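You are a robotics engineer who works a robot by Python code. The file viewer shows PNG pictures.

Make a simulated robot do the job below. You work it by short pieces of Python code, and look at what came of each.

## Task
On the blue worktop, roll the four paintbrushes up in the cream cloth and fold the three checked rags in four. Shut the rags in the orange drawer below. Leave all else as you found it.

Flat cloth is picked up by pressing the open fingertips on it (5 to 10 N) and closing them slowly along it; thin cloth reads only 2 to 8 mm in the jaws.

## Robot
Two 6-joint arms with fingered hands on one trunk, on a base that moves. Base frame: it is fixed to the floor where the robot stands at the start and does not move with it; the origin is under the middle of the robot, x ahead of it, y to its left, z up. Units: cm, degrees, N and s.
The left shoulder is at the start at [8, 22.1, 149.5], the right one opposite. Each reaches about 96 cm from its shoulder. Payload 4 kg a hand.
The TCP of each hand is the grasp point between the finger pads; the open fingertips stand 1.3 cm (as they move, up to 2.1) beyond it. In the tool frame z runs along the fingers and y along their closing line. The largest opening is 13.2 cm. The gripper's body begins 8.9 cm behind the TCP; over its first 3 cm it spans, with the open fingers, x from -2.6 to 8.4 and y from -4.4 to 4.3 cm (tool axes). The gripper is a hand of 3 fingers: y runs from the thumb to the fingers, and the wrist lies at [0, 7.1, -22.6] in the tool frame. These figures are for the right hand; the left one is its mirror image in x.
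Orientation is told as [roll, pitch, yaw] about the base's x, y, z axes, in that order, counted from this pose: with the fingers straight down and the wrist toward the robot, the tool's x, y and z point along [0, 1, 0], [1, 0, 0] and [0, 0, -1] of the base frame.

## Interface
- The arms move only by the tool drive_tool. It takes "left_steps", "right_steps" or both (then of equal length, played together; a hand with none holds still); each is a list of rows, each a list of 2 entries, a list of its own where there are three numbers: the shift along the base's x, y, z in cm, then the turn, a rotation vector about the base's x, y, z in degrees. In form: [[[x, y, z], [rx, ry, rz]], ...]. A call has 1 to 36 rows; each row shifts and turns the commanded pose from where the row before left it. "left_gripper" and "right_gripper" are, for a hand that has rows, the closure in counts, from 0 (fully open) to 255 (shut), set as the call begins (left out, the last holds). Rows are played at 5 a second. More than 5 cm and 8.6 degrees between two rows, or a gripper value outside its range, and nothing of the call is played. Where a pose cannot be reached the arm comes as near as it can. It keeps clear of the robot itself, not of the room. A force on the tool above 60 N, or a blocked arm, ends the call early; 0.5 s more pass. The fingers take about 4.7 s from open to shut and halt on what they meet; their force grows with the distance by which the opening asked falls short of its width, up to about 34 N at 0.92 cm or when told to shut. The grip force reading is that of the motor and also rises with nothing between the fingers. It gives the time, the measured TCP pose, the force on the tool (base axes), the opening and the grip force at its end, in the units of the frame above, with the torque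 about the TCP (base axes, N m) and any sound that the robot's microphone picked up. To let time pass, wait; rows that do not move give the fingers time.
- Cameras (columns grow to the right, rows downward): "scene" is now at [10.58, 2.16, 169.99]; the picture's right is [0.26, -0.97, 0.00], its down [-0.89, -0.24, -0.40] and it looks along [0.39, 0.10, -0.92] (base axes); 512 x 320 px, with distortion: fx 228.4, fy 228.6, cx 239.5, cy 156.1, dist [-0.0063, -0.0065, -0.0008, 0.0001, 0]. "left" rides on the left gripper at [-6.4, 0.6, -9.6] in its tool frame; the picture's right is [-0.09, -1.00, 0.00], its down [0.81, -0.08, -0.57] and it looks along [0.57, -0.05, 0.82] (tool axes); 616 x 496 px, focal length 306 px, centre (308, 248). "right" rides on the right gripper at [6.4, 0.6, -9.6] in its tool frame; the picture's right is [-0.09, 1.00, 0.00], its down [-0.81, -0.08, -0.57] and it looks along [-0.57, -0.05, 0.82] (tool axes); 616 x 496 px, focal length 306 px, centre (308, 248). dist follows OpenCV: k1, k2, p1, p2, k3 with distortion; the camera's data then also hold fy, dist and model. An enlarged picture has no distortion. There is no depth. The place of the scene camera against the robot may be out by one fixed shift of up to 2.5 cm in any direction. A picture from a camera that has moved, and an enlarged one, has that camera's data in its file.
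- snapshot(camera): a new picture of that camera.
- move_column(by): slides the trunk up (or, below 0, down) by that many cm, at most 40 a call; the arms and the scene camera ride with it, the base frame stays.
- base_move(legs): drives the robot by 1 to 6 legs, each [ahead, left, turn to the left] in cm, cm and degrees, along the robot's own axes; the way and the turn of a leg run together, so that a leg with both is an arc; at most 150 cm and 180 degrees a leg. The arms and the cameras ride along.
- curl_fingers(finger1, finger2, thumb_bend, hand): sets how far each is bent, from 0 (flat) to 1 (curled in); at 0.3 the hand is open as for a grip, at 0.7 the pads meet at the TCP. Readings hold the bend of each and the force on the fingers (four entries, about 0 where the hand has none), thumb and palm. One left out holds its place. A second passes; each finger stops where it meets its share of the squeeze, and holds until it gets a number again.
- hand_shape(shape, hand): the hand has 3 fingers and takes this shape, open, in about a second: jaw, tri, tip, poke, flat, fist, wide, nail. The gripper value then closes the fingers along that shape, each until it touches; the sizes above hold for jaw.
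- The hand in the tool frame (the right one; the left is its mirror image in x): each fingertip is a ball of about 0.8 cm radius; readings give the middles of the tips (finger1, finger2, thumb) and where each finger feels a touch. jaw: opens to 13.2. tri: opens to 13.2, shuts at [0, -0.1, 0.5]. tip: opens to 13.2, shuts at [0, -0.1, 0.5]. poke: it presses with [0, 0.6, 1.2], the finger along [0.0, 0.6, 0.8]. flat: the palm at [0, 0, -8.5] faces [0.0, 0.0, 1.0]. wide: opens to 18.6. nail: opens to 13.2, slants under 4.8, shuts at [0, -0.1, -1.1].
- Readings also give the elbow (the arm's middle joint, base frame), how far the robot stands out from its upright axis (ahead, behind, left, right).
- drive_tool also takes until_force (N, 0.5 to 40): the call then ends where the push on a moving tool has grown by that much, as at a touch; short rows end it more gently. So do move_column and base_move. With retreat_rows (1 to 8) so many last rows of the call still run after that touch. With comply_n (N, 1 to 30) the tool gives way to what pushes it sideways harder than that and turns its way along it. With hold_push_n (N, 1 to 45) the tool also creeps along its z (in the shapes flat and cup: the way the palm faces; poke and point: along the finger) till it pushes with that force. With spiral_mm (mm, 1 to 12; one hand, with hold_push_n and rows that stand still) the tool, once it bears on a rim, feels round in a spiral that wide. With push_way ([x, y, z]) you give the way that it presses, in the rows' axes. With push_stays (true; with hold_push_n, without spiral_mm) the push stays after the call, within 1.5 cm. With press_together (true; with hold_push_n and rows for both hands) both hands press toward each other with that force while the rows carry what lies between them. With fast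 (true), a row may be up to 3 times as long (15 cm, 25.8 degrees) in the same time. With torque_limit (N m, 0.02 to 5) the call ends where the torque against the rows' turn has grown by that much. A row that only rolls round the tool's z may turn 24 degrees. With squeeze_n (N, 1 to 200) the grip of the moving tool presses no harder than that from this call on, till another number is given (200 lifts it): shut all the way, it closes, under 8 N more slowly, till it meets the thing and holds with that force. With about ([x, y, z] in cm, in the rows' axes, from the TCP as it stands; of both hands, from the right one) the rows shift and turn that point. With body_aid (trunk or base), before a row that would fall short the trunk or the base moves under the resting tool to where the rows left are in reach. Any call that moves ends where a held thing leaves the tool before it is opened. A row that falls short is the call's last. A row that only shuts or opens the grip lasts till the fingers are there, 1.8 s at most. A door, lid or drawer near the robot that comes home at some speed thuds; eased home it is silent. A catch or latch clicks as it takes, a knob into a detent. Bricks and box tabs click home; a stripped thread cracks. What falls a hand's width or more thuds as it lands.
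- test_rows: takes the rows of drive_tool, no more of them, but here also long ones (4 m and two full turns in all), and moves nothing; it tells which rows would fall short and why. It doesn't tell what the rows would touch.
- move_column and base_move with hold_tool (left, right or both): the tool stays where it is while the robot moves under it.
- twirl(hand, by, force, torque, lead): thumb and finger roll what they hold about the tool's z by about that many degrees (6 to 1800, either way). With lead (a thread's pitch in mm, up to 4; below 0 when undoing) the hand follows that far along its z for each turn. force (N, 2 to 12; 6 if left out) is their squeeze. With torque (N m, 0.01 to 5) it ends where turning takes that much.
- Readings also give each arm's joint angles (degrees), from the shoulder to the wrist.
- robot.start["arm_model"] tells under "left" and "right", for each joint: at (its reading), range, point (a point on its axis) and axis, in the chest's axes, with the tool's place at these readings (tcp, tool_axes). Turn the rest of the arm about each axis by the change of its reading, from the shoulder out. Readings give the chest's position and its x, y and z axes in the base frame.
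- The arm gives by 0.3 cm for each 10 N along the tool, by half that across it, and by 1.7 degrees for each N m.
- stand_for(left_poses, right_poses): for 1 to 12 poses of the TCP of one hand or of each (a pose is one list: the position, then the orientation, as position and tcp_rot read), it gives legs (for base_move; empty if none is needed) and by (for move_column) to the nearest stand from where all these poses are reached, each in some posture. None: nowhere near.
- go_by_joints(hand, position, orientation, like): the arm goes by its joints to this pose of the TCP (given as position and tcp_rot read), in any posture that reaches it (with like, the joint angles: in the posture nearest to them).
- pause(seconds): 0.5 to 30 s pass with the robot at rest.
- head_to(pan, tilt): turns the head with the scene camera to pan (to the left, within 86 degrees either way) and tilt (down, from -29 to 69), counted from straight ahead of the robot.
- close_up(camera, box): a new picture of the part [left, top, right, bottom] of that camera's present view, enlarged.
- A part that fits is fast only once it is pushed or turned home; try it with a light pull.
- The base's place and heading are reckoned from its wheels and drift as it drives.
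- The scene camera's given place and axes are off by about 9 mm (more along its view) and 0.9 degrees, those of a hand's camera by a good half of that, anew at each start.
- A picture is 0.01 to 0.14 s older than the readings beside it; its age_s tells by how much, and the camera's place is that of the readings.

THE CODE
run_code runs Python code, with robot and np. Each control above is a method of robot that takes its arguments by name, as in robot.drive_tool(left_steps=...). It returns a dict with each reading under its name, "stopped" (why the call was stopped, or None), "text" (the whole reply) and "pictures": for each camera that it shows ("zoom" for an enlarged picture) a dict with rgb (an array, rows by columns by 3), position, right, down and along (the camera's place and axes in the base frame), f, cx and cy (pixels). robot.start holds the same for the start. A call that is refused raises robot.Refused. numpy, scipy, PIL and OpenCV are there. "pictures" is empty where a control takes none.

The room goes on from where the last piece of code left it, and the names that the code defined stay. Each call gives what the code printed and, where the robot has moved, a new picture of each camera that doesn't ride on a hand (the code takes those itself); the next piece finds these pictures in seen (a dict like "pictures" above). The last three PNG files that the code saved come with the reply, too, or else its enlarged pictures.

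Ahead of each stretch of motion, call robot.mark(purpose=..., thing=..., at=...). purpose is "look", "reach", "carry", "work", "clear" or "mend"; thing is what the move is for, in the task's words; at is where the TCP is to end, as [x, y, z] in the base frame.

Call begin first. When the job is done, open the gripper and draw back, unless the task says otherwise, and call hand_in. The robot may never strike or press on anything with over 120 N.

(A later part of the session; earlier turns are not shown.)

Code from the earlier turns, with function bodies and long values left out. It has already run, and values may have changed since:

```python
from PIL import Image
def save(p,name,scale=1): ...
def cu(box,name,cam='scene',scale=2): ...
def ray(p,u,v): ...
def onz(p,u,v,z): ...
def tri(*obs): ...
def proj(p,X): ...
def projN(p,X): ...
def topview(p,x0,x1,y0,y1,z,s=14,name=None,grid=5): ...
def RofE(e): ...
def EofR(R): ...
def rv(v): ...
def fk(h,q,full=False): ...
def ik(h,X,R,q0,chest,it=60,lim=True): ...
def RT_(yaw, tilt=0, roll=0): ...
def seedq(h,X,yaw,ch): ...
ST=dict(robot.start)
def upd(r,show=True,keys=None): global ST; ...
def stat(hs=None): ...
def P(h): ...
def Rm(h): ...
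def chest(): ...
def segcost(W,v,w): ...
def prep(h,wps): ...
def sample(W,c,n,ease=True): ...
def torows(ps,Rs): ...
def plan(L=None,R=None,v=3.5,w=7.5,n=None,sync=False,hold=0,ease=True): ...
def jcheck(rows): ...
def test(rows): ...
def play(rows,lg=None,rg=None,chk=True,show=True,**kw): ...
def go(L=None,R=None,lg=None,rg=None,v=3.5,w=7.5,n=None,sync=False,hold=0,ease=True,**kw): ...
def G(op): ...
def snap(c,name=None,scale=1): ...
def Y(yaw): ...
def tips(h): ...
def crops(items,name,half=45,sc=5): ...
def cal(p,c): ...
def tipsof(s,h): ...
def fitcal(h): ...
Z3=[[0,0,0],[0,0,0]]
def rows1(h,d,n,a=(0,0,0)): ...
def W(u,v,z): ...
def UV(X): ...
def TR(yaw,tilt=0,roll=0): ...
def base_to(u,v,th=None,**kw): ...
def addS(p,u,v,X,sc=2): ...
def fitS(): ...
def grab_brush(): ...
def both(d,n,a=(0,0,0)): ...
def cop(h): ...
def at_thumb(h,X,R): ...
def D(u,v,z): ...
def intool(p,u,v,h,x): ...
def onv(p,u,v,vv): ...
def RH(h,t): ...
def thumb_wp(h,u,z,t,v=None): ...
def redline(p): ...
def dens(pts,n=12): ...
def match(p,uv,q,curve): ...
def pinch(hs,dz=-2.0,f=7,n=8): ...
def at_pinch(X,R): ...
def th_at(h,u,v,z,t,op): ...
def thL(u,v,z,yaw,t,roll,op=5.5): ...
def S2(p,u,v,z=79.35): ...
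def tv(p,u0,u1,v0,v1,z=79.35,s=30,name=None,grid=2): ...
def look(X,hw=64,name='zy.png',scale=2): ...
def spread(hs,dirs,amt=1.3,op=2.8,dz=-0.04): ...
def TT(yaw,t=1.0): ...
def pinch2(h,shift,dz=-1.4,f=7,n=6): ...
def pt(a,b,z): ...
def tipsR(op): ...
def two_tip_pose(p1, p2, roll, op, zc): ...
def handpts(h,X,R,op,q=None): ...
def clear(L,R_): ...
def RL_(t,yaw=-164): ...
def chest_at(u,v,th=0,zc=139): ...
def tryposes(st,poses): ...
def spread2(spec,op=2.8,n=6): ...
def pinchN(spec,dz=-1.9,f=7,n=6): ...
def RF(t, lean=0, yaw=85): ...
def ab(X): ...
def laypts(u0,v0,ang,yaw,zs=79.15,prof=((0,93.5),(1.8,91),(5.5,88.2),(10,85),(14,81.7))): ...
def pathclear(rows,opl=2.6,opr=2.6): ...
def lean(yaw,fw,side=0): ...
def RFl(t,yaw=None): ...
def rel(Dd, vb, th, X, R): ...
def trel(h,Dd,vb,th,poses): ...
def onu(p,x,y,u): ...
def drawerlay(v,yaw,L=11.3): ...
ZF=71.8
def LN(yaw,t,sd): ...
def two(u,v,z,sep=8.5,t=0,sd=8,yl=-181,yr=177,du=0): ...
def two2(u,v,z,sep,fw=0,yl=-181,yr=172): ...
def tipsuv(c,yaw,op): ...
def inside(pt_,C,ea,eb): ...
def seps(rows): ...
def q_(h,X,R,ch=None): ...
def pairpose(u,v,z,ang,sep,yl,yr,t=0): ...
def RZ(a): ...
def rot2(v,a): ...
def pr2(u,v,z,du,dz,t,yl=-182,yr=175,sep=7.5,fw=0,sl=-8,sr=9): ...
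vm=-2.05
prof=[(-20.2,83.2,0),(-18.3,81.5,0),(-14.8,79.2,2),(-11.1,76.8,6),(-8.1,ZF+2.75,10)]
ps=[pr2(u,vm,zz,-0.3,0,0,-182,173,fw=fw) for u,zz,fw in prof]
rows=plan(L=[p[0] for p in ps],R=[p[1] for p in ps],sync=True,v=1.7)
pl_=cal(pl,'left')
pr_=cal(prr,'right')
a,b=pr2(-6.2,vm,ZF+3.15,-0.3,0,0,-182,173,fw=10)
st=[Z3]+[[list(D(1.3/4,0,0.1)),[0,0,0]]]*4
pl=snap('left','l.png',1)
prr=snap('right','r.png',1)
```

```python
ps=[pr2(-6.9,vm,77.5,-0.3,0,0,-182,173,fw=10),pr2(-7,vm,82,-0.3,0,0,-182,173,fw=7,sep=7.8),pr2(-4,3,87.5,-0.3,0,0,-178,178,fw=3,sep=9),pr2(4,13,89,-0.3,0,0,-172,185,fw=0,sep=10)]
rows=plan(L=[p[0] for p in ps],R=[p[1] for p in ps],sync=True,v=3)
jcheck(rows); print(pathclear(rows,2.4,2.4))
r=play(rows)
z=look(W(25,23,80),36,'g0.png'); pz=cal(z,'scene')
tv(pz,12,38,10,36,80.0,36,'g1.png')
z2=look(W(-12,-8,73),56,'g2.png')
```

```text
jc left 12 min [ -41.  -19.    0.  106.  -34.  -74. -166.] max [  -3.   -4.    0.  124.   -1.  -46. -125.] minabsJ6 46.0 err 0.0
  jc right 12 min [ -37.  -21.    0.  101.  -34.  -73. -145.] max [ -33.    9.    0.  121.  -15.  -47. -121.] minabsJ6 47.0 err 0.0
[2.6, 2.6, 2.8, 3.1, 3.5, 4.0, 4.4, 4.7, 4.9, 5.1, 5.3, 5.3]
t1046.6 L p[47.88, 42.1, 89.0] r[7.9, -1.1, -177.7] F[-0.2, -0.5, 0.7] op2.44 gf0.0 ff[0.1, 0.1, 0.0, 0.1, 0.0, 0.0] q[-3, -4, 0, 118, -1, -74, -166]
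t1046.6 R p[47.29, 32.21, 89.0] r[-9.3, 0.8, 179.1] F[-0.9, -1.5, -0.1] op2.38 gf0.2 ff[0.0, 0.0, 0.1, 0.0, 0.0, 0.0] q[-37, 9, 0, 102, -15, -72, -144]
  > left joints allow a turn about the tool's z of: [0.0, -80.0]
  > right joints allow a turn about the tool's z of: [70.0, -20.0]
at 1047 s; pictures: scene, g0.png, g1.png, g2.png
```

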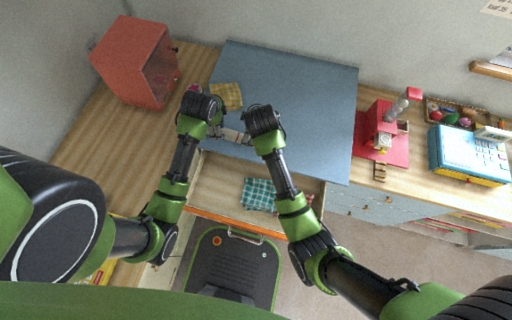

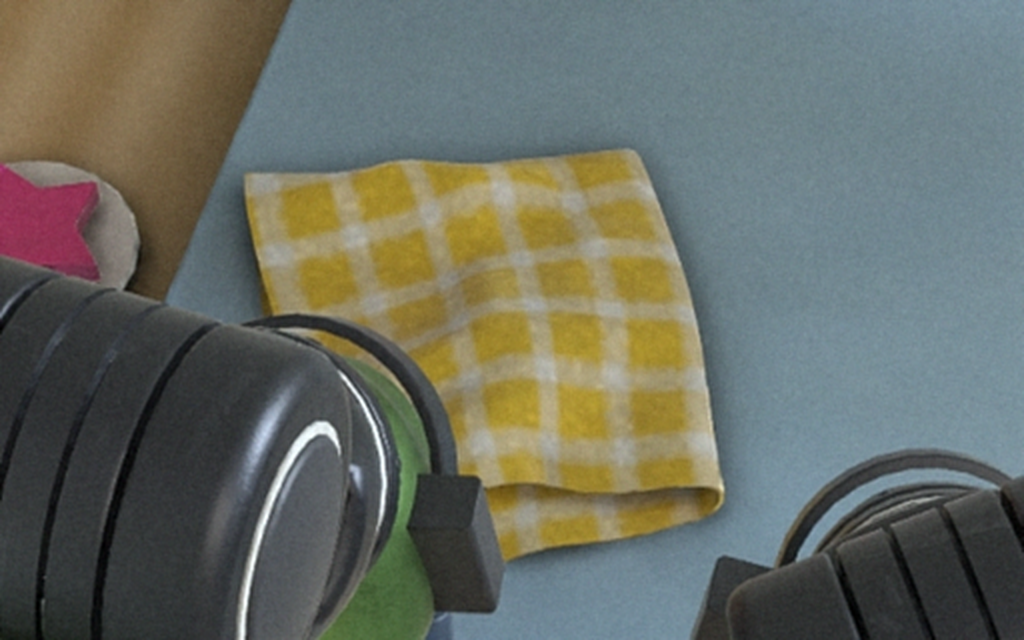

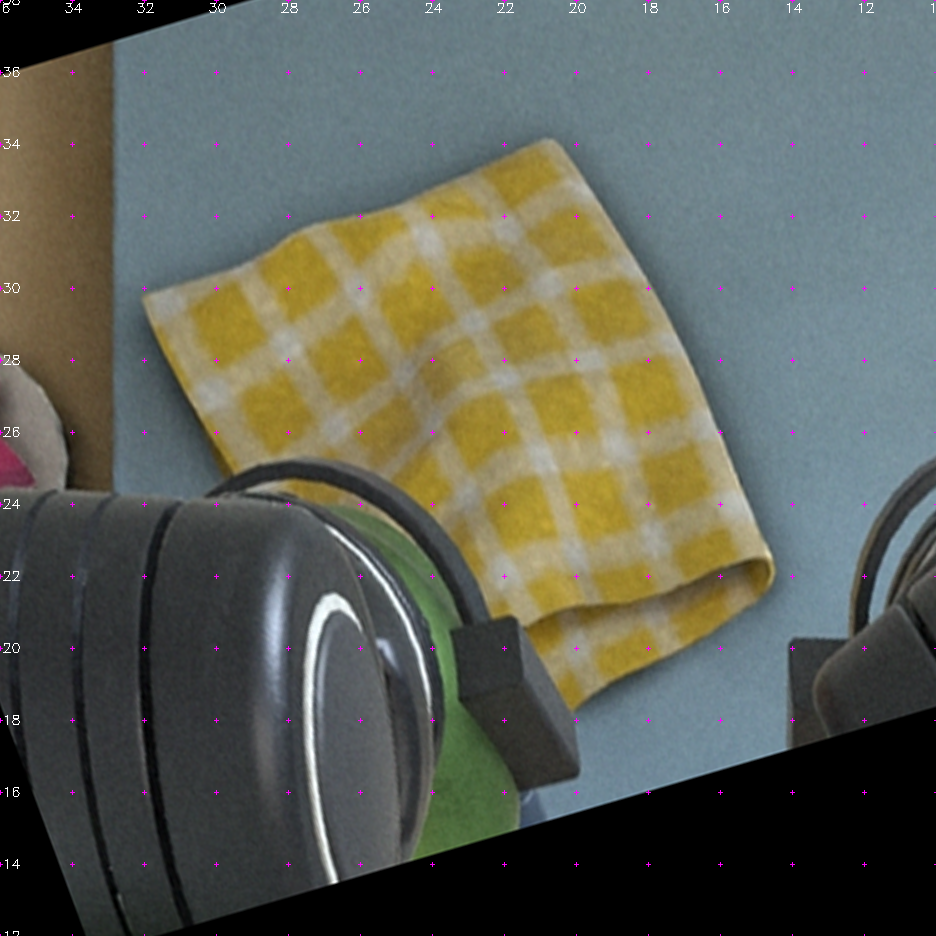

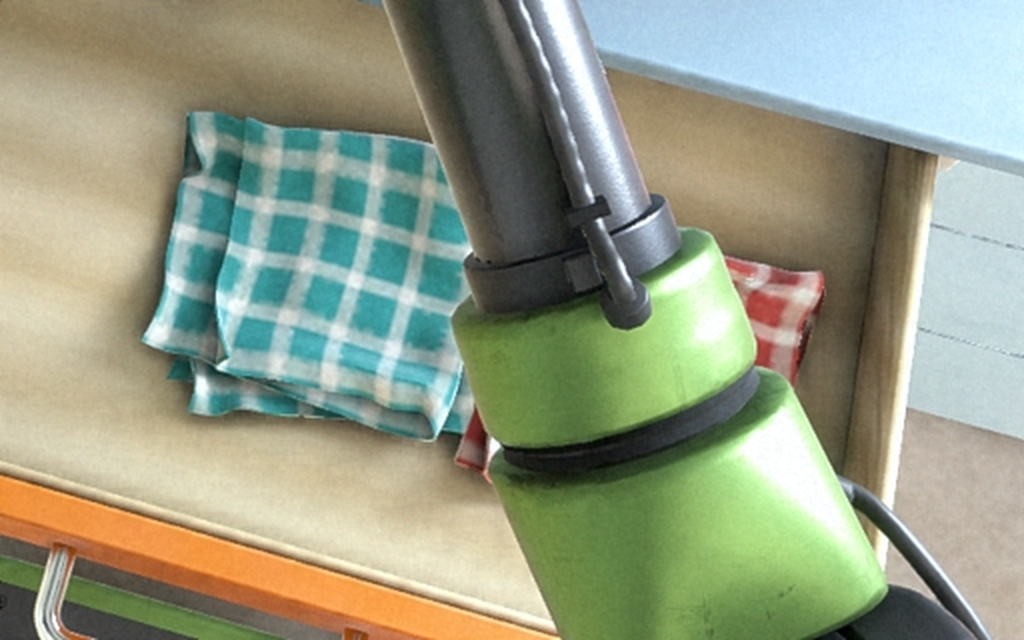

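```python
nrm=20.5; n_=np.array([np.cos(np.radians(nrm)),np.sin(np.radians(nrm))]); t_=np.array([n_[1],-n_[0]])
SL=np.array([29.4,31.7]); SR=np.array([33.6,20.6]); print(np.linalg.norm(SL-SR))
cL=SL+2.0*t_-1.25*n_; cR=SR-1.8*t_-1.25*n_; print(cL,cR,np.linalg.norm(cL-cR))
for Dd,vv in ((30,0),(32,0),(30,2)):
    ch=chest_at(-Dd,vv)
    for yl in (-180,-177):
        a=(W(*cL,80.7),RZ(nrm)@LN(yl,7,-8)); b=(W(*cR,80.7),RZ(nrm)@LN(177,7,9))
        qa,ea=ik('left',*a,ST['left_joint angles'],ch,lim=False); qb,eb=ik('right',*b,ST['right_joint angles'],ch,lim=False)
        print(Dd,vv,yl,qa.round(0),round(ea,1),qb.round(0),round(eb,1))
s=snap('scene','s.png',2); ps_=cal(s,'scene')
pl=snap('left','l.png',1); prr=snap('right','r.png',1)
```

```text
11.868024266911489
[28.93 29.39] [31.8  21.85] 8.068067581844053
30 0 -180 [  11.   13.    0.   83.    2.  -63. -169.] 0.0 [ -38.   53.    0.   18.   -5.  -37. -154.] 1.7
30 0 -177 [  11.   13.    0.   83.   -0.  -63. -165.] 0.0 [ -38.   53.    0.   18.   -5.  -37. -154.] 1.7
32 0 -180 [  11.   17.    0.   79.    1.  -62. -168.] 0.0 [ -37.   55.    0.   12.   -5.  -32. -155.] 2.8
32 0 -177 [  10.   17.    0.   79.   -0.  -62. -164.] 0.0 [ -37.   55.    0.   12.   -5.  -32. -155.] 2.8
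30 2 -180 [   9.   13.    0.   84.    0.  -63. -166.] 0.0 [ -36.   61.    0.   -1.   -6.  -27. -154.] 0.5
30 2 -177 [   8.   13.    0.   84.   -2.  -64. -162.] 0.0 [ -36.   61.    0.   -1.   -6.  -27. -154.] 0.5
at 1047 s; pictures: s.png, l.png, r.png
```

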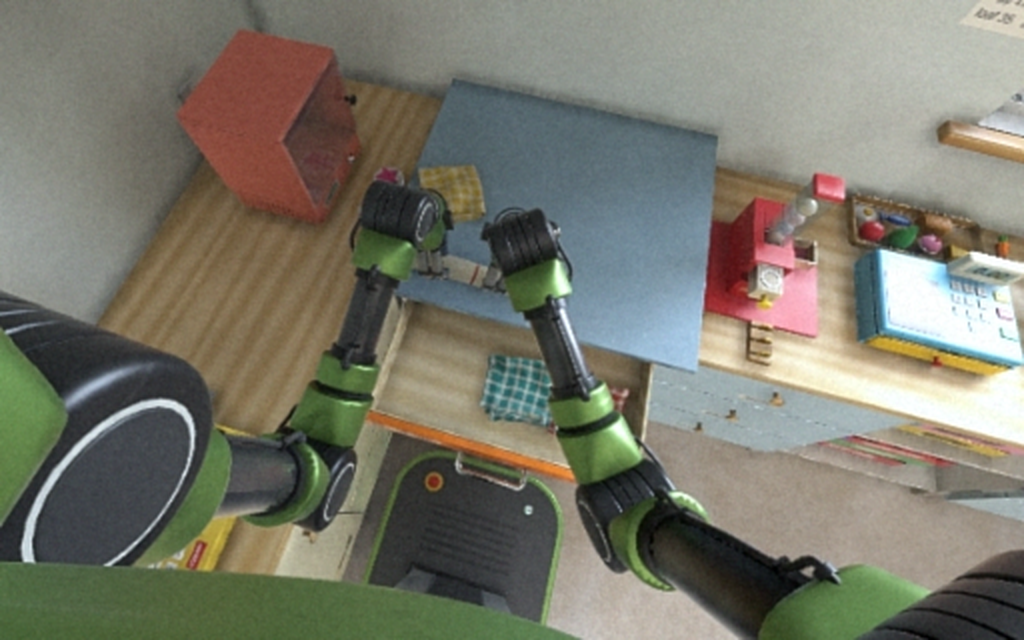

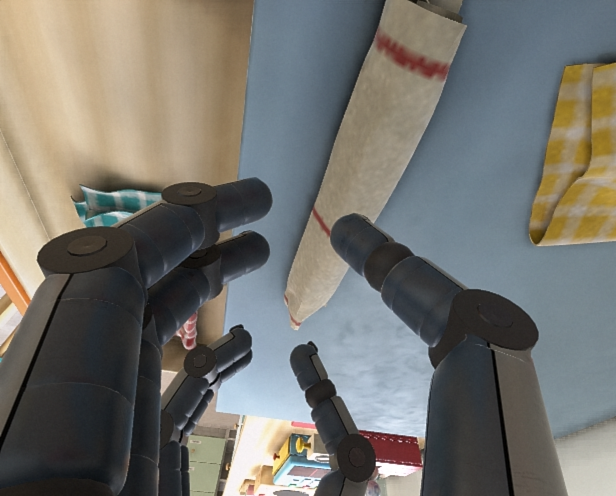

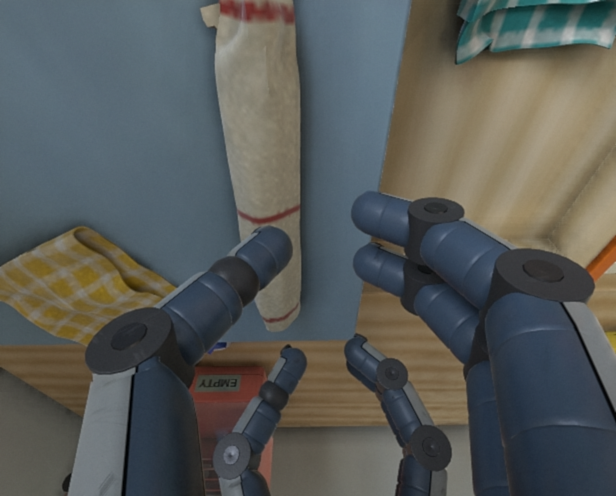

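```python
for Dd,vv,zc in ((30,0,133),(30,0,129),(29,1,133),(29,1,131),(28.5,1.5,139),(28.5,1.5,135)):
    ch=chest_at(-Dd,vv,0,zc)
    for yr,tt in ((177,7),(180,7),(183,7),(180,5)):
        a=(W(*cL,80.7),RZ(nrm)@LN(-178,7,-8)); b=(W(*cR,80.7),RZ(nrm)@LN(yr,tt,9))
        qa,ea=ik('left',*a,ST['left_joint angles'],ch,lim=False); qb,eb=ik('right',*b,ST['right_joint angles'],ch,lim=False)
        print(Dd,vv,zc,yr,tt,qa.round(0),round(ea,1),qb.round(0),round(eb,1))
print(ST['chest position'],ST['trunk travel left (down, up)'],ST['stands out'])
pr_=cal(prr,'right')
X,e=tri((ps_,318/2,222/2),(pr_,264,368)); print('oven near bottom corner',UV(X),e)
print(robot.stand_for(left_poses=[[*map(float,W(*cL,80.7)),8,-7,-163]],right_poses=[[*map(float,W(*cR,80.7)),-9,-7,-166]]).get('text'))
```

```text
30 0 133 177 7 [  11.   14.    0.   92.    0.  -73. -166.] 0.0 [ -38.   50.    0.   33.   -5.  -49. -155.] 0.0
30 0 133 180 7 [  11.   14.    0.   92.    0.  -73. -166.] 0.0 [ -37.   50.    0.   33.   -3.  -49. -159.] 0.0
30 0 133 183 7 [  11.   14.    0.   92.    0.  -73. -166.] 0.0 [ -37.   49.    0.   33.   -0.  -48. -163.] 0.0
30 0 133 180 5 [  11.   14.    0.   92.    0.  -73. -166.] 0.0 [ -38.   47.    0.   38.   -4.  -49. -159.] 0.0
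30 0 129 177 7 [  11.   16.    0.   97.    0.  -79. -166.] 0.0 [ -38.   48.    0.   44.   -4.  -58. -156.] 0.0
30 0 129 180 7 [  11.   16.    0.   97.    0.  -79. -166.] 0.0 [ -37.   47.    0.   44.   -2.  -58. -160.] 0.0
30 0 129 183 7 [  11.   16.    0.   97.    0.  -79. -166.] 0.0 [ -37.   47.    0.   44.   -0.  -57. -164.] 0.0
30 0 129 180 5 [  11.   16.    0.   97.    0.  -79. -166.] 0.0 [ -38.   45.    0.   47.   -3.  -57. -159.] 0.0
29 1 133 177 7 [  10.   13.    0.   94.   -0.  -74. -165.] 0.0 [ -37.   45.    0.   42.   -4.  -54. -156.] 0.0
29 1 133 180 7 [  10.   13.    0.   94.   -0.  -74. -165.] 0.0 [ -37.   45.    0.   42.   -2.  -53. -160.] 0.0
29 1 133 183 7 [  10.   13.    0.   94.   -0.  -74. -165.] 0.0 [ -37.   45.    0.   42.   -0.  -53. -164.] 0.0
29 1 133 180 5 [  10.   13.    0.   94.   -0.  -74. -165.] 0.0 [ -37.   43.    0.   46.   -3.  -53. -159.] 0.0
29 1 131 177 7 [  10.   13.    0.   97.   -0.  -77. -165.] 0.0 [ -37.   44.    0.   47.   -4.  -58. -156.] 0.0
29 1 131 180 7 [  10.   13.    0.   97.   -0.  -77. -165.] 0.0 [ -37.   44.    0.   47.   -2.  -57. -160.] 0.0
29 1 131 183 7 [  10.   13.    0.   97.   -0.  -77. -165.] 0.0 [ -37.   44.    0.   47.   -0.  -57. -164.] 0.0
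29 1 131 180 5 [  10.   13.    0.   97.   -0.  -77. -165.] 0.0 [ -37.   42.    0.   50.   -3.  -57. -159.] 0.0
28.5 1.5 139 177 7 [   9.   11.    0.   87.   -0.  -64. -164.] 0.0 [ -37.   50.    0.   23.   -5.  -39. -154.] 0.0
28.5 1.5 139 180 7 [   9.   11.    0.   87.   -0.  -64. -164.] 0.0 [ -37.   49.    0.   23.   -3.  -39. -159.] 0.0
28.5 1.5 139 183 7 [   9.   11.    0.   87.   -0.  -64. -164.] 0.0 [ -37.   49.    0.   24.   -0.  -38. -164.] 0.0
28.5 1.5 139 180 5 [   9.   11.    0.   87.   -0.  -64. -164.] 0.0 [ -37.   45.    0.   31.   -4.  -40. -158.] 0.0
28.5 1.5 135 177 7 [   9.   11.    0.   93.   -0.  -71. -165.] 0.0 [ -37.   44.    0.   40.   -4.  -51. -156.] 0.0
28.5 1.5 135 180 7 [   9.   11.    0.   93.   -0.  -71. -165.] 0.0 [ -37.   44.    0.   41.   -2.  -51. -160.] 0.0
28.5 1.5 135 183 7 [   9.   11.    0.   93.   -0.  -71. -165.] 0.0 [ -37.   44.    0.   41.   -0.  -50. -164.] 0.0
28.5 1.5 135 180 5 [   9.   11.    0.   93.   -0.  -71. -165.] 0.0 [ -37.   42.    0.   44.   -3.  -50. -159.] 0.0
[-2.24, 28.78, 138.99] [-64.3, 19.7] [56.0, 29.0, 30.0, 32.0]
oven near bottom corner [12.9  50.34 74.94] [0.2237086889283733, 0.22370868892835866]
legs: [[15.0, 0.0, 0.0], [0.0, 0.0, 15.0]]
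by: -30.0
at 1047 s; pictures: scene
```

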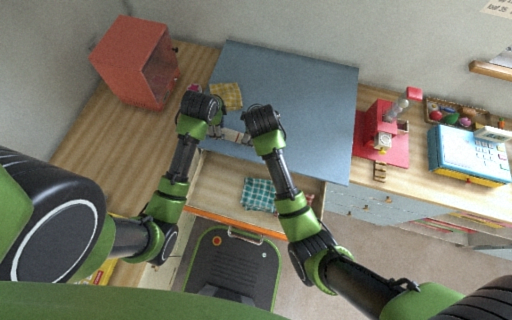

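```python
robot.mark(purpose='reach',thing='yellow checked rag',at=list(map(float,W(*cR,80.7))))
r=base_to(-30,0.3)
r=upd(robot.move_column(by=-6,hold_tool='both'))
print(ST['chest position'],UV(P('left')),UV(P('right')))
Rl=RZ(nrm)@LN(-179,7,-8); Rr=RZ(nrm)@LN(178,7,9)
rows=plan(L=[(W(cL[0]-2.5,cL[1]-2,87),RZ(nrm-3)@LN(-179,5,-8)),(W(*cL,84.0),Rl)],R=[(W(cR[0]-3,cR[1]-2.6,87),RZ(nrm-3)@LN(178,5,9)),(W(*cR,84.0),Rr)],sync=True,v=3)
jcheck(rows); print(pathclear(rows,3.1,3.1))
r=play(rows,lg=G(3.2),rg=G(3.2))
pl=snap('left','l.png',1); prr=snap('right','r.png',1); pr_=cal(prr,'right'); pl_=cal(pl,'left')
a=tv(pl_,14,38,14,36,80.1,28); b=tv(pr_,14,38,12,34,80.1,28)
Image.fromarray(np.hstack([a,b])).save('g1.png')
print([UV(t) for t in tips('left')],[UV(t) for t in tips('right')])
```

```text
t1048.8 L p[62.6, 40.7, 89.04] r[7.9, -1.0, -177.8] F[0.1, -0.5, 0.8] op2.44 gf0.1 ff[0.1, 0.0, 0.1, 0.0, 0.0, 0.1] q[-4, -4, 0, 118, -1, -74, -166]
t1048.8 R p[61.97, 30.86, 89.03] r[-9.3, 0.8, 178.9] F[-0.6, -1.3, 0.2] op2.38 gf0.2 ff[0.0, 0.1, 0.0, 0.0, 0.0, 0.1] q[-37, 9, 0, 102, -15, -72, -144]
base [-30.07  -0.19   0.  ] 0.14827055750855322
t1050.3 L p[62.6, 40.75, 89.03] r[8.0, -1.1, -177.8] F[0.0, 0.0, 1.5] op2.44 gf0.0 ff[0.0, 0.1, 0.0, 0.0, 0.1, 0.0] q[-3, -1, 0, 125, -1, -85, -166]
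t1050.3 R p[62.06, 30.91, 89.06] r[-9.3, 0.8, 178.9] F[-1.4, -0.8, -0.2] op2.38 gf0.0 ff[0.1, 0.0, 0.0, 0.0, 0.0, 0.1] q[-37, 12, 0, 109, -15, -82, -147]
[12.54, 27.59, 133.0] [18.61 18.1  89.03] [19.03  8.25 89.06]
  jc left 9 min [  -2.    1.    0.   96.   -0.  -85. -168.] max [  11.   16.    0.  123.    1.  -78. -167.] minabsJ6 78.0 err 0.0
  jc right 9 min [ -38.   14.    0.   42.  -14.  -81. -157.] max [ -37.   48.    0.  106.   -3.  -57. -147.] minabsJ6 57.0 err 0.0
[5.2, 5.0, 4.7, 4.5, 4.3, 4.1, 3.9, 3.8, 3.7]
t1053.5 L p[74.01, 51.01, 83.94] r[8.2, -7.2, -165.3] F[0.1, -0.5, 1.0] op3.35 gf0.0 ff[0.0, 0.0, 0.0, 0.0, 0.0, 0.0] q[11, 15, 0, 97, 1, -78, -167]
t1053.5 R p[76.0, 43.06, 83.99] r[-8.9, -7.3, -166.3] F[0.2, -1.0, -0.2] op3.35 gf0.1 ff[0.0, 0.0, 0.0, 0.1, 0.1, 0.0] q[-37, 46, 0, 46, -4, -58, -157]
  > left joints allow a turn about the tool's z of: [0.0, -80.0]
  > right joints allow a turn about the tool's z of: [40.0, -10.0]
[array([26.27, 29.53, 83.52]), array([27.21, 27.41, 83.89]), array([31.29, 30.23, 83.21])] [array([29.79, 19.87, 83.67]), array([29.06, 22.11, 83.94]), array([33.99, 22.57, 83.28])]
at 1054 s; pictures: scene, l.png, r.png, g1.png
```

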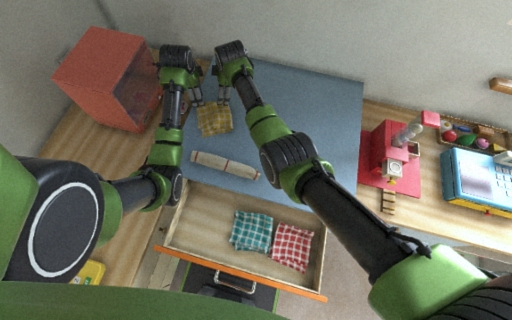

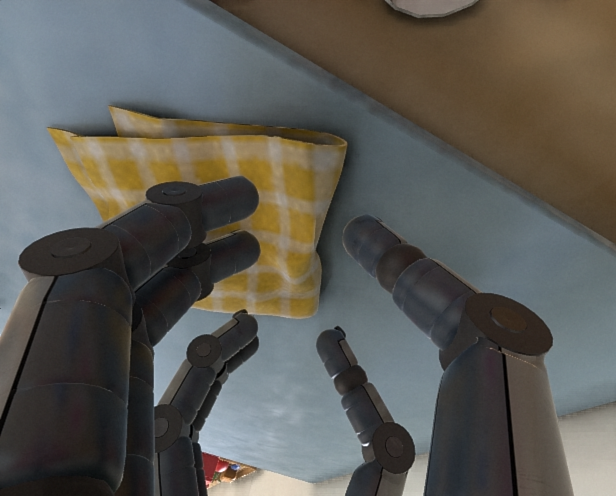

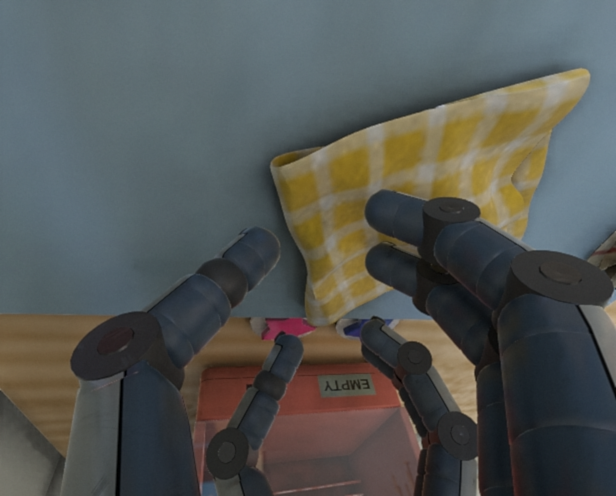

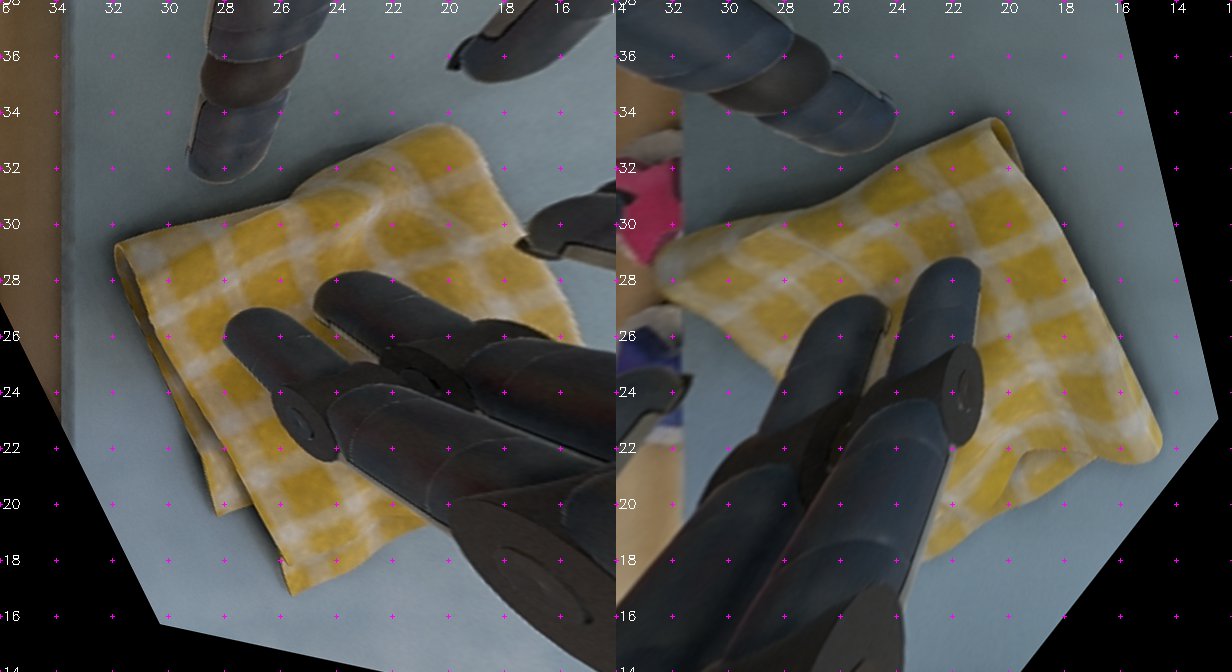

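```python
zl=cu([30,80,370,250],'g0.png','left',2)
zr=cu([260,50,610,330],'g2.png','right',2)
z=look(W(25,23,80),32,'g1.png'); pz=cal(z,'scene')
for q in [(347,145),(330,205),(320,245)]: print('L',UV(onz(pl_,*q,80.1)))
for q in [(271,162),(290,228),(305,262)]: print('R',UV(onz(pr_,*q,80.1)))
```

```text
L [29.34 31.78 80.1 ]
L [30.17 28.77 80.1 ]
L [30.97 26.17 80.1 ]
R [33.78 20.45 80.1 ]
R [32.26 23.88 80.1 ]
R [30.91 26.23 80.1 ]
at 1054 s; pictures: g0.png, g2.png, g1.png
```

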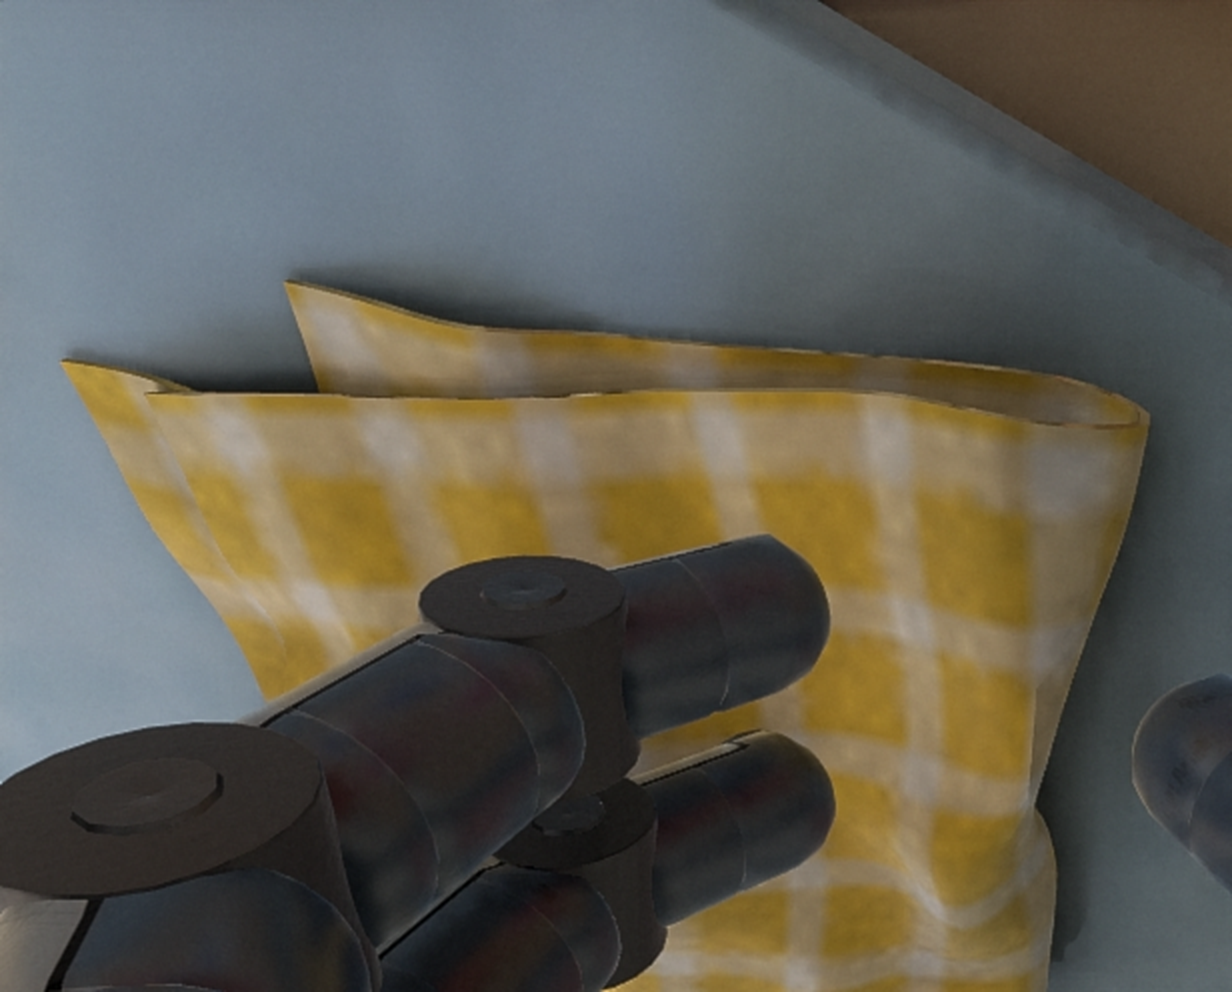

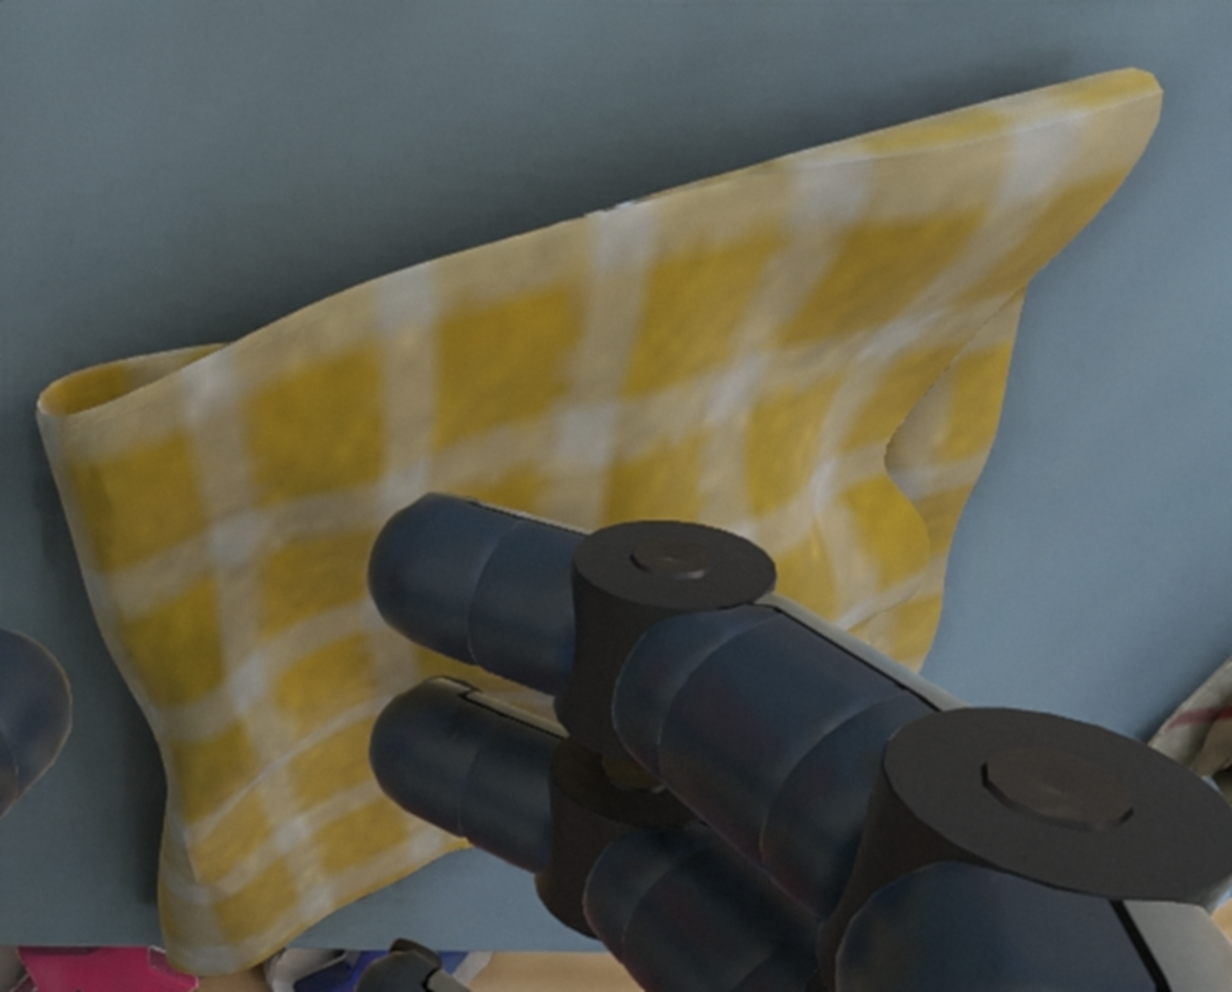

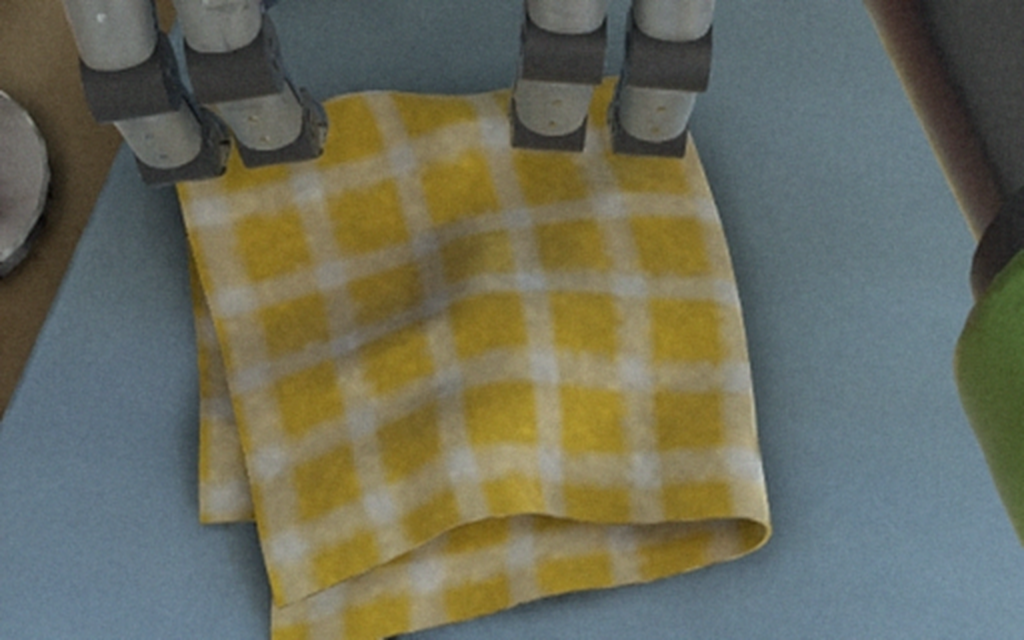

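```python
go(L=[(W(28.62,29.2,82.0),Rl)],R=[(W(31.75,21.75,82.0),Rr)],n=3,show=False)
sh=D(-1.4*n_[0],-1.4*n_[1],0)
r=pinchN({'left':sh,'right':sh},dz=-1.9,f=7,n=5)
play({'left':[Z3],'right':[Z3]},lg=255,rg=255,squeeze_n=18,chk=False)
pl=snap('left','l.png',1); prr=snap('right','r.png',1)
print(UV(P('left')),UV(P('right')))
```

```text
> left joints allow a turn about the tool's z of: [0.0, -90.0]
  > right joints allow a turn about the tool's z of: [30.0, -10.0]
STOPPED: stopped in row 5 (left hand): the force on the tool changed by as much as was asked; the commanded pose now lies on the row's line, as far along as the tool got
  > left joints allow a turn about the tool's z of: [0.0, -90.0]
  > right joints allow a turn about the tool's z of: [30.0, -10.0]
  > stopped in row 5 (left hand): the force on the tool changed by as much as was asked; the commanded pose now lies on the row's line, as far along as the tool got
  > left joints allow a turn about the tool's z of: [0.0, -90.0]
  > right joints allow a turn about the tool's z of: [20.0, -10.0]
cop [(array([-0.25,  0.48,  7.2 ]), array([0.2 , 2.58])), (array([ 0.47, -2.77,  5.8 ]), array([2.04, 5.33]))]
t1059.5 L p[72.29, 50.35, 80.74] r[7.8, -6.7, -164.7] F[0.9, -1.4, 6.7] op0.0 gf7.2 ff[0.1, 0.1, 0.1, 0.0, 0.4, 0.0] q[10, 11, 0, 96, 0, -74, -166]
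t1059.5 R p[74.68, 42.89, 80.69] r[-9.3, -6.9, -165.7] F[0.2, -0.8, 7.0] op0.03 gf6.9 ff[0.0, 0.0, 0.0, 0.0, 2.5, 0.1] q[-38, 44, 0, 45, -4, -54, -157]
  > left joints allow a turn about the tool's z of: [0.0, -90.0]
  > right joints allow a turn about the tool's z of: [40.0, -10.0]
t1060.2 L p[72.3, 50.34, 80.71] r[7.9, -6.7, -164.7] F[0.8, -2.7, 5.6] op0.0 gf18.5 ff[0.0, 0.0, 0.1, 0.0, 0.0, 0.0] q[10, 11, 0, 96, 0, -74, -166]
t1060.2 R p[74.66, 42.91, 80.65] r[-9.4, -7.0, -165.7] F[-0.2, -0.1, 6.7] op0.0 gf17.3 ff[0.1, 0.0, 0.0, 0.0, 0.1, 0.1] q[-38, 44, 0, 45, -4, -54, -157]
  > left joints allow a turn about the tool's z of: [0.0, -90.0]
  > right joints allow a turn about the tool's z of: [40.0, -10.0]
[27.34 28.58 80.71] [30.41 21.41 80.65]
at 1060 s; pictures: scene, l.png, r.png
```

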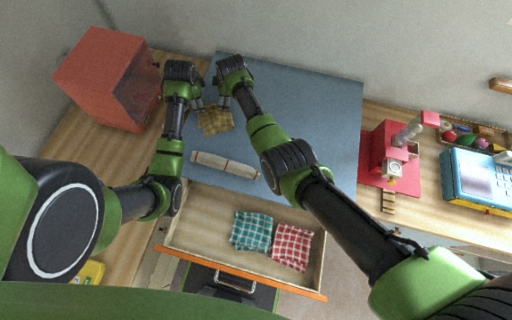

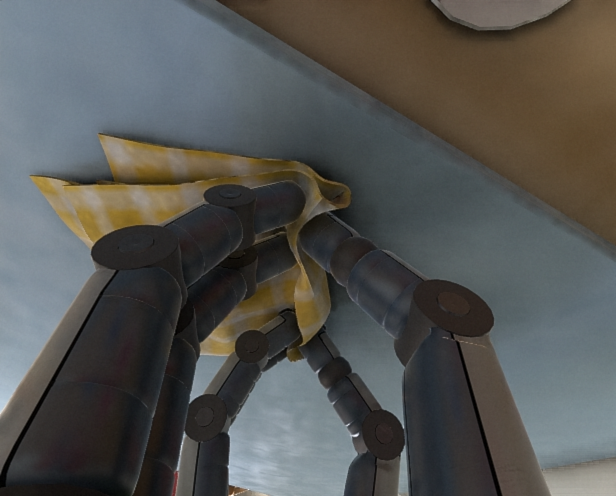

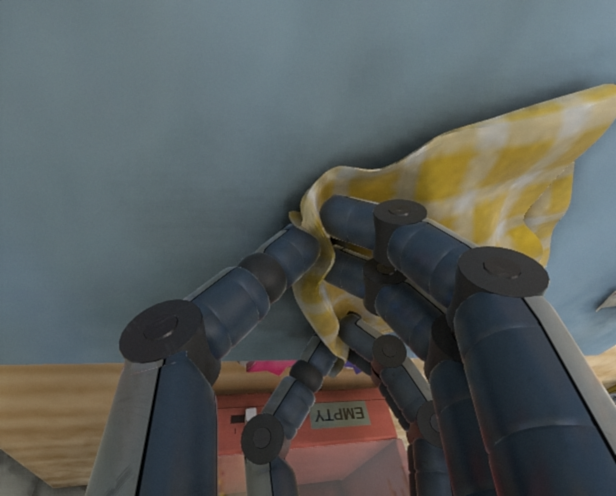

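```python
def pr3(u,v,z,ang,t,sep=7.8,fw=0,yl=-179,yr=178,off=2.6):
    a=np.radians(ang+off); d=np.array([-np.sin(a),np.cos(a)])*sep/2
    F=RZ(ang)@rv(D(0,-1,0)*fw)
    return (W(u+d[0],v+d[1],z),F@LN(yl,t,-8)),(W(u-d[0],v-d[1],z),F@LN(yr,t,9))
c=(UV(P('left'))+UV(P('right')))/2; print(c,pr3(c[0],c[1],80.7,20.5,7)[0][0]-P('left'))
for Dd,vv in ((52,1),(50,1),(54,1)):
    ch=chest_at(-Dd,vv,0,139); print(Dd)
    for X,fw in [((-19.5,13.6,86),0),((-20.3,13.6,83),0),((-14.6,14.2,79),2),((-8.6,14.8,74.6),10)]:
        a,b=pr3(*X,6,0,fw=fw,yl=-177)
        qa,ea=ik('left',*a,[-3,-20,0,125,-1,-74,-166],ch,lim=False); qb,eb=ik('right',*b,[-60,-10,0,120,-30,-72,-120],ch,lim=False)
        print('  ',X,qa.round(0),qb.round(0))
robot.mark(purpose='carry',thing='yellow checked rag',at=list(map(float,W(-8.6,11,74.6))))
ps=[pr3(c[0]-0.4,c[1]-0.15,83,20.5,6),pr3(c[0]-2,c[1]-0.8,86.5,20,4),pr3(c[0]-4.8,c[1]-2,90,18.5,2),pr3(c[0]-8,c[1]-4.5,92.2,15,0)]
rows=plan(L=[p[0] for p in ps],R=[p[1] for p in ps],sync=True,v=2.2)
jcheck(rows); print(pathclear(rows,0,0)); print(seps(rows))
r=play(rows)
pl=snap('left','l.png',1); prr=snap('right','r.png',1)
z=look(W(21,20.5,87),36,'g0.png')
```

```text
[28.87 25.   80.68] [ 0.    0.   -0.01]
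52
   (-19.5, 13.6, 86) [ -12.  -33.    0.  134.   -8.  -62. -155.] [ -56.   -7.    0.  115.  -26.  -77. -126.]
   (-20.3, 13.6, 83) [ -12.  -34.    0.  130.   -9.  -56. -154.] [ -57.   -9.    0.  111.  -27.  -73. -123.]
   (-14.6, 14.2, 79) [  -8.  -26.    0.  118.   -7.  -50. -158.] [ -51.   -4.    0.  100.  -27.  -62. -125.]
   (-8.6, 14.8, 74.6) [  -6.  -21.    0.  105.   -9.  -35. -157.] [ -47.    0.    0.   86.  -36.  -47. -118.]
50
   (-19.5, 13.6, 86) [ -13.  -36.    0.  136.   -9.  -60. -153.] [ -59.   -9.    0.  117.  -27.  -78. -124.]
   (-20.3, 13.6, 83) [ -14.  -38.    0.  131.  -10.  -55. -151.] [ -60.  -10.    0.  113.  -29.  -74. -120.]
   (-14.6, 14.2, 79) [  -9.  -30.    0.  120.   -8.  -49. -157.] [ -53.   -6.    0.  102.  -28.  -63. -122.]
   (-8.6, 14.8, 74.6) [  -7.  -24.    0.  107.  -10.  -34. -156.] [ -50.   -2.    0.   88.  -37.  -49. -116.]
54
   (-19.5, 13.6, 86) [ -10.  -29.    0.  132.   -7.  -63. -157.] [ -53.   -5.    0.  113.  -24.  -76. -129.]
   (-20.3, 13.6, 83) [ -11.  -31.    0.  128.   -8.  -58. -155.] [ -54.   -7.    0.  110.  -26.  -71. -126.]
   (-14.6, 14.2, 79) [  -7.  -23.    0.  116.   -6.  -51. -159.] [ -48.   -2.    0.   98.  -25.  -61. -127.]
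   (-8.6, 14.8, 74.6) [  -6.  -18.    0.  103.   -8.  -35. -158.] [ -45.    2.    0.   83.  -35.  -46. -120.]
  jc left 10 min [   5.    3.    0.   97.   -1.  -89. -167.] max [  10.   12.    0.  126.    0.  -74. -166.] minabsJ6 74.0 err 0.0
  jc right 10 min [ -41.   26.    0.   45.  -12.  -81. -157.] max [ -38.   44.    0.   94.   -4.  -55. -150.] minabsJ6 55.0 err 0.0
[3.5, 3.4, 3.4, 3.3, 3.3, 3.2, 3.2, 3.2, 3.1, 3.1]
[7.8, 7.8, 7.8, 7.8, 7.8, 7.8, 7.8, 7.8, 7.8, 7.8]
t1062.9 L p[64.27, 46.79, 91.96] r[8.1, -0.4, -169.5] F[0.9, -1.9, 1.0] op0.0 gf8.2 ff[0.0, 0.1, 0.0, 0.0, 0.0, 0.0] q[5, 2, 0, 127, -1, -89, -166]
t1062.9 R p[65.8, 39.13, 91.83] r[-8.9, -0.6, -172.1] F[-0.7, 0.5, -0.8] op0.0 gf8.2 ff[0.1, 0.0, 0.0, 0.1, 0.0, 0.1] q[-41, 25, 0, 95, -11, -81, -151]
  > left joints allow a turn about the tool's z of: [0.0, -60.0]
  > right joints allow a turn about the tool's z of: [70.0, -20.0]
at 1063 s; pictures: scene, l.png, r.png, g0.png
```

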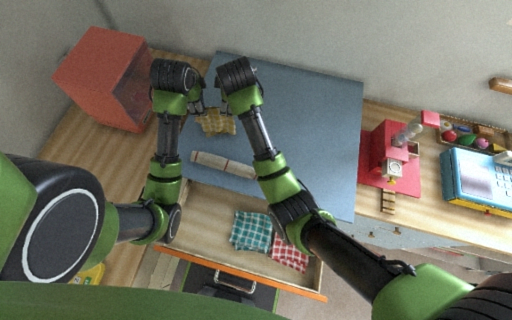

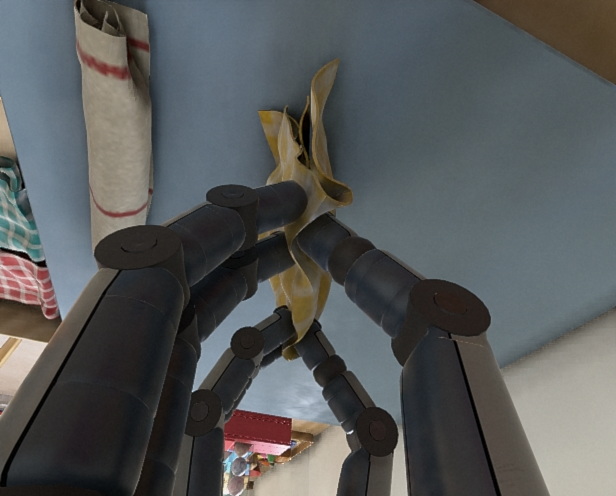

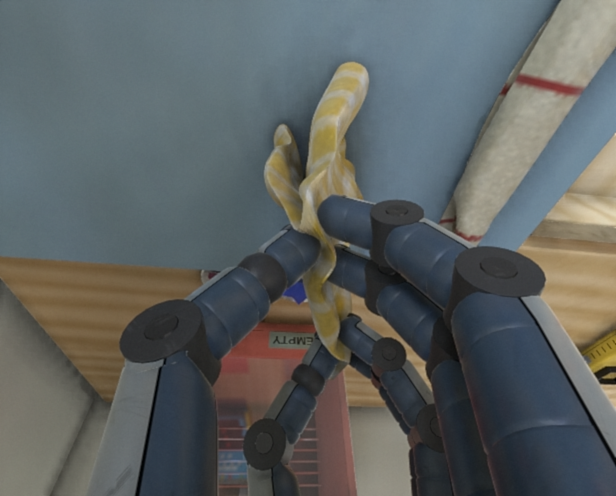

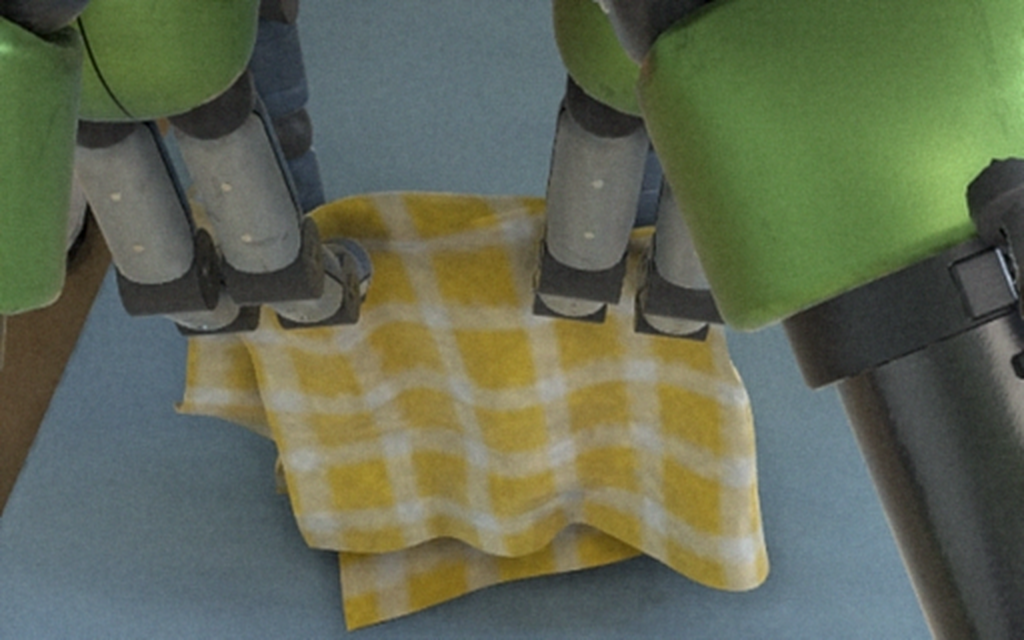

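```python
pz=cal(z,'scene'); pl_=cal(pl,'left'); pr_=cal(prr,'right')
c=(UV(P('left'))+UV(P('right')))/2
for nme,o in [('R',((pz,765/2,580/2),(pr_,352,66))),('Llow',((pz,178/2,408/2),(pl_,338,61))),('Linner',((pz,347/2,630/2),(pl_,259,111))),('Ltop',((pz,308/2,545/2),(pl_,287,108)))]:
    X,e=tri(*o); d_=UV(X)-c; print(nme,np.round(rot2(d_[:2],-15),2),round(d_[2],2),np.round(e,2))
r=upd(robot.move_column(by=6))
r=base_to(-52,0.8)
print(UV(P('left')),UV(P('right')),ST['chest position'])
pl=snap('left','l.png',1); prr=snap('right','r.png',1)
z2=look(W(-12,8,73),70,'g2.png'); tv(cal(z2,'scene'),-30,4,-12,32,72.3,22,'g1.png')
```

```text
R [-2.44 -7.07] -11.29 [0.11 0.11]
Llow [0.94 7.93] -8.91 [0.03 0.03]
Linner [-3.5  3.7] -12.46 [0.05 0.05]
Ltop [-1.63  4.63] -11.21 [0.13 0.13]
t1064.5 L p[64.23, 46.73, 97.88] r[8.1, -0.3, -169.5] F[0.1, -1.7, 0.5] op0.0 gf8.2 ff[0.0, 0.0, 0.1, 0.1, 0.1, 0.1] q[5, 2, 0, 127, -1, -89, -166]
t1064.5 R p[65.77, 39.08, 97.78] r[-8.9, -0.6, -172.1] F[-0.8, 0.3, -0.5] op0.0 gf8.6 ff[0.0, 0.0, 0.0, 0.0, 0.1, 0.0] q[-41, 25, 0, 95, -11, -81, -151]
t1067.1 L p[42.72, 49.82, 97.91] r[8.1, -0.3, -169.7] F[0.2, -1.7, 1.3] op0.0 gf8.7 ff[0.1, 0.1, 0.0, 0.1, 0.1, 0.0] q[5, 2, 0, 127, -1, -89, -166]
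t1067.1 R p[44.25, 42.16, 97.81] r[-8.9, -0.6, -172.3] F[-0.8, 0.5, -0.3] op0.0 gf8.2 ff[0.0, 0.1, 0.0, 0.0, 0.1, 0.0] q[-41, 25, 0, 95, -11, -81, -151]
base [-52.24   1.03   0.  ] -0.25172944249144624
[-2.05 25.2  97.91] [ 0.21 17.73 97.81] [-9.02, 30.89, 139.01]
at 1068 s; pictures: scene, r.png, g2.png, g1.png
```

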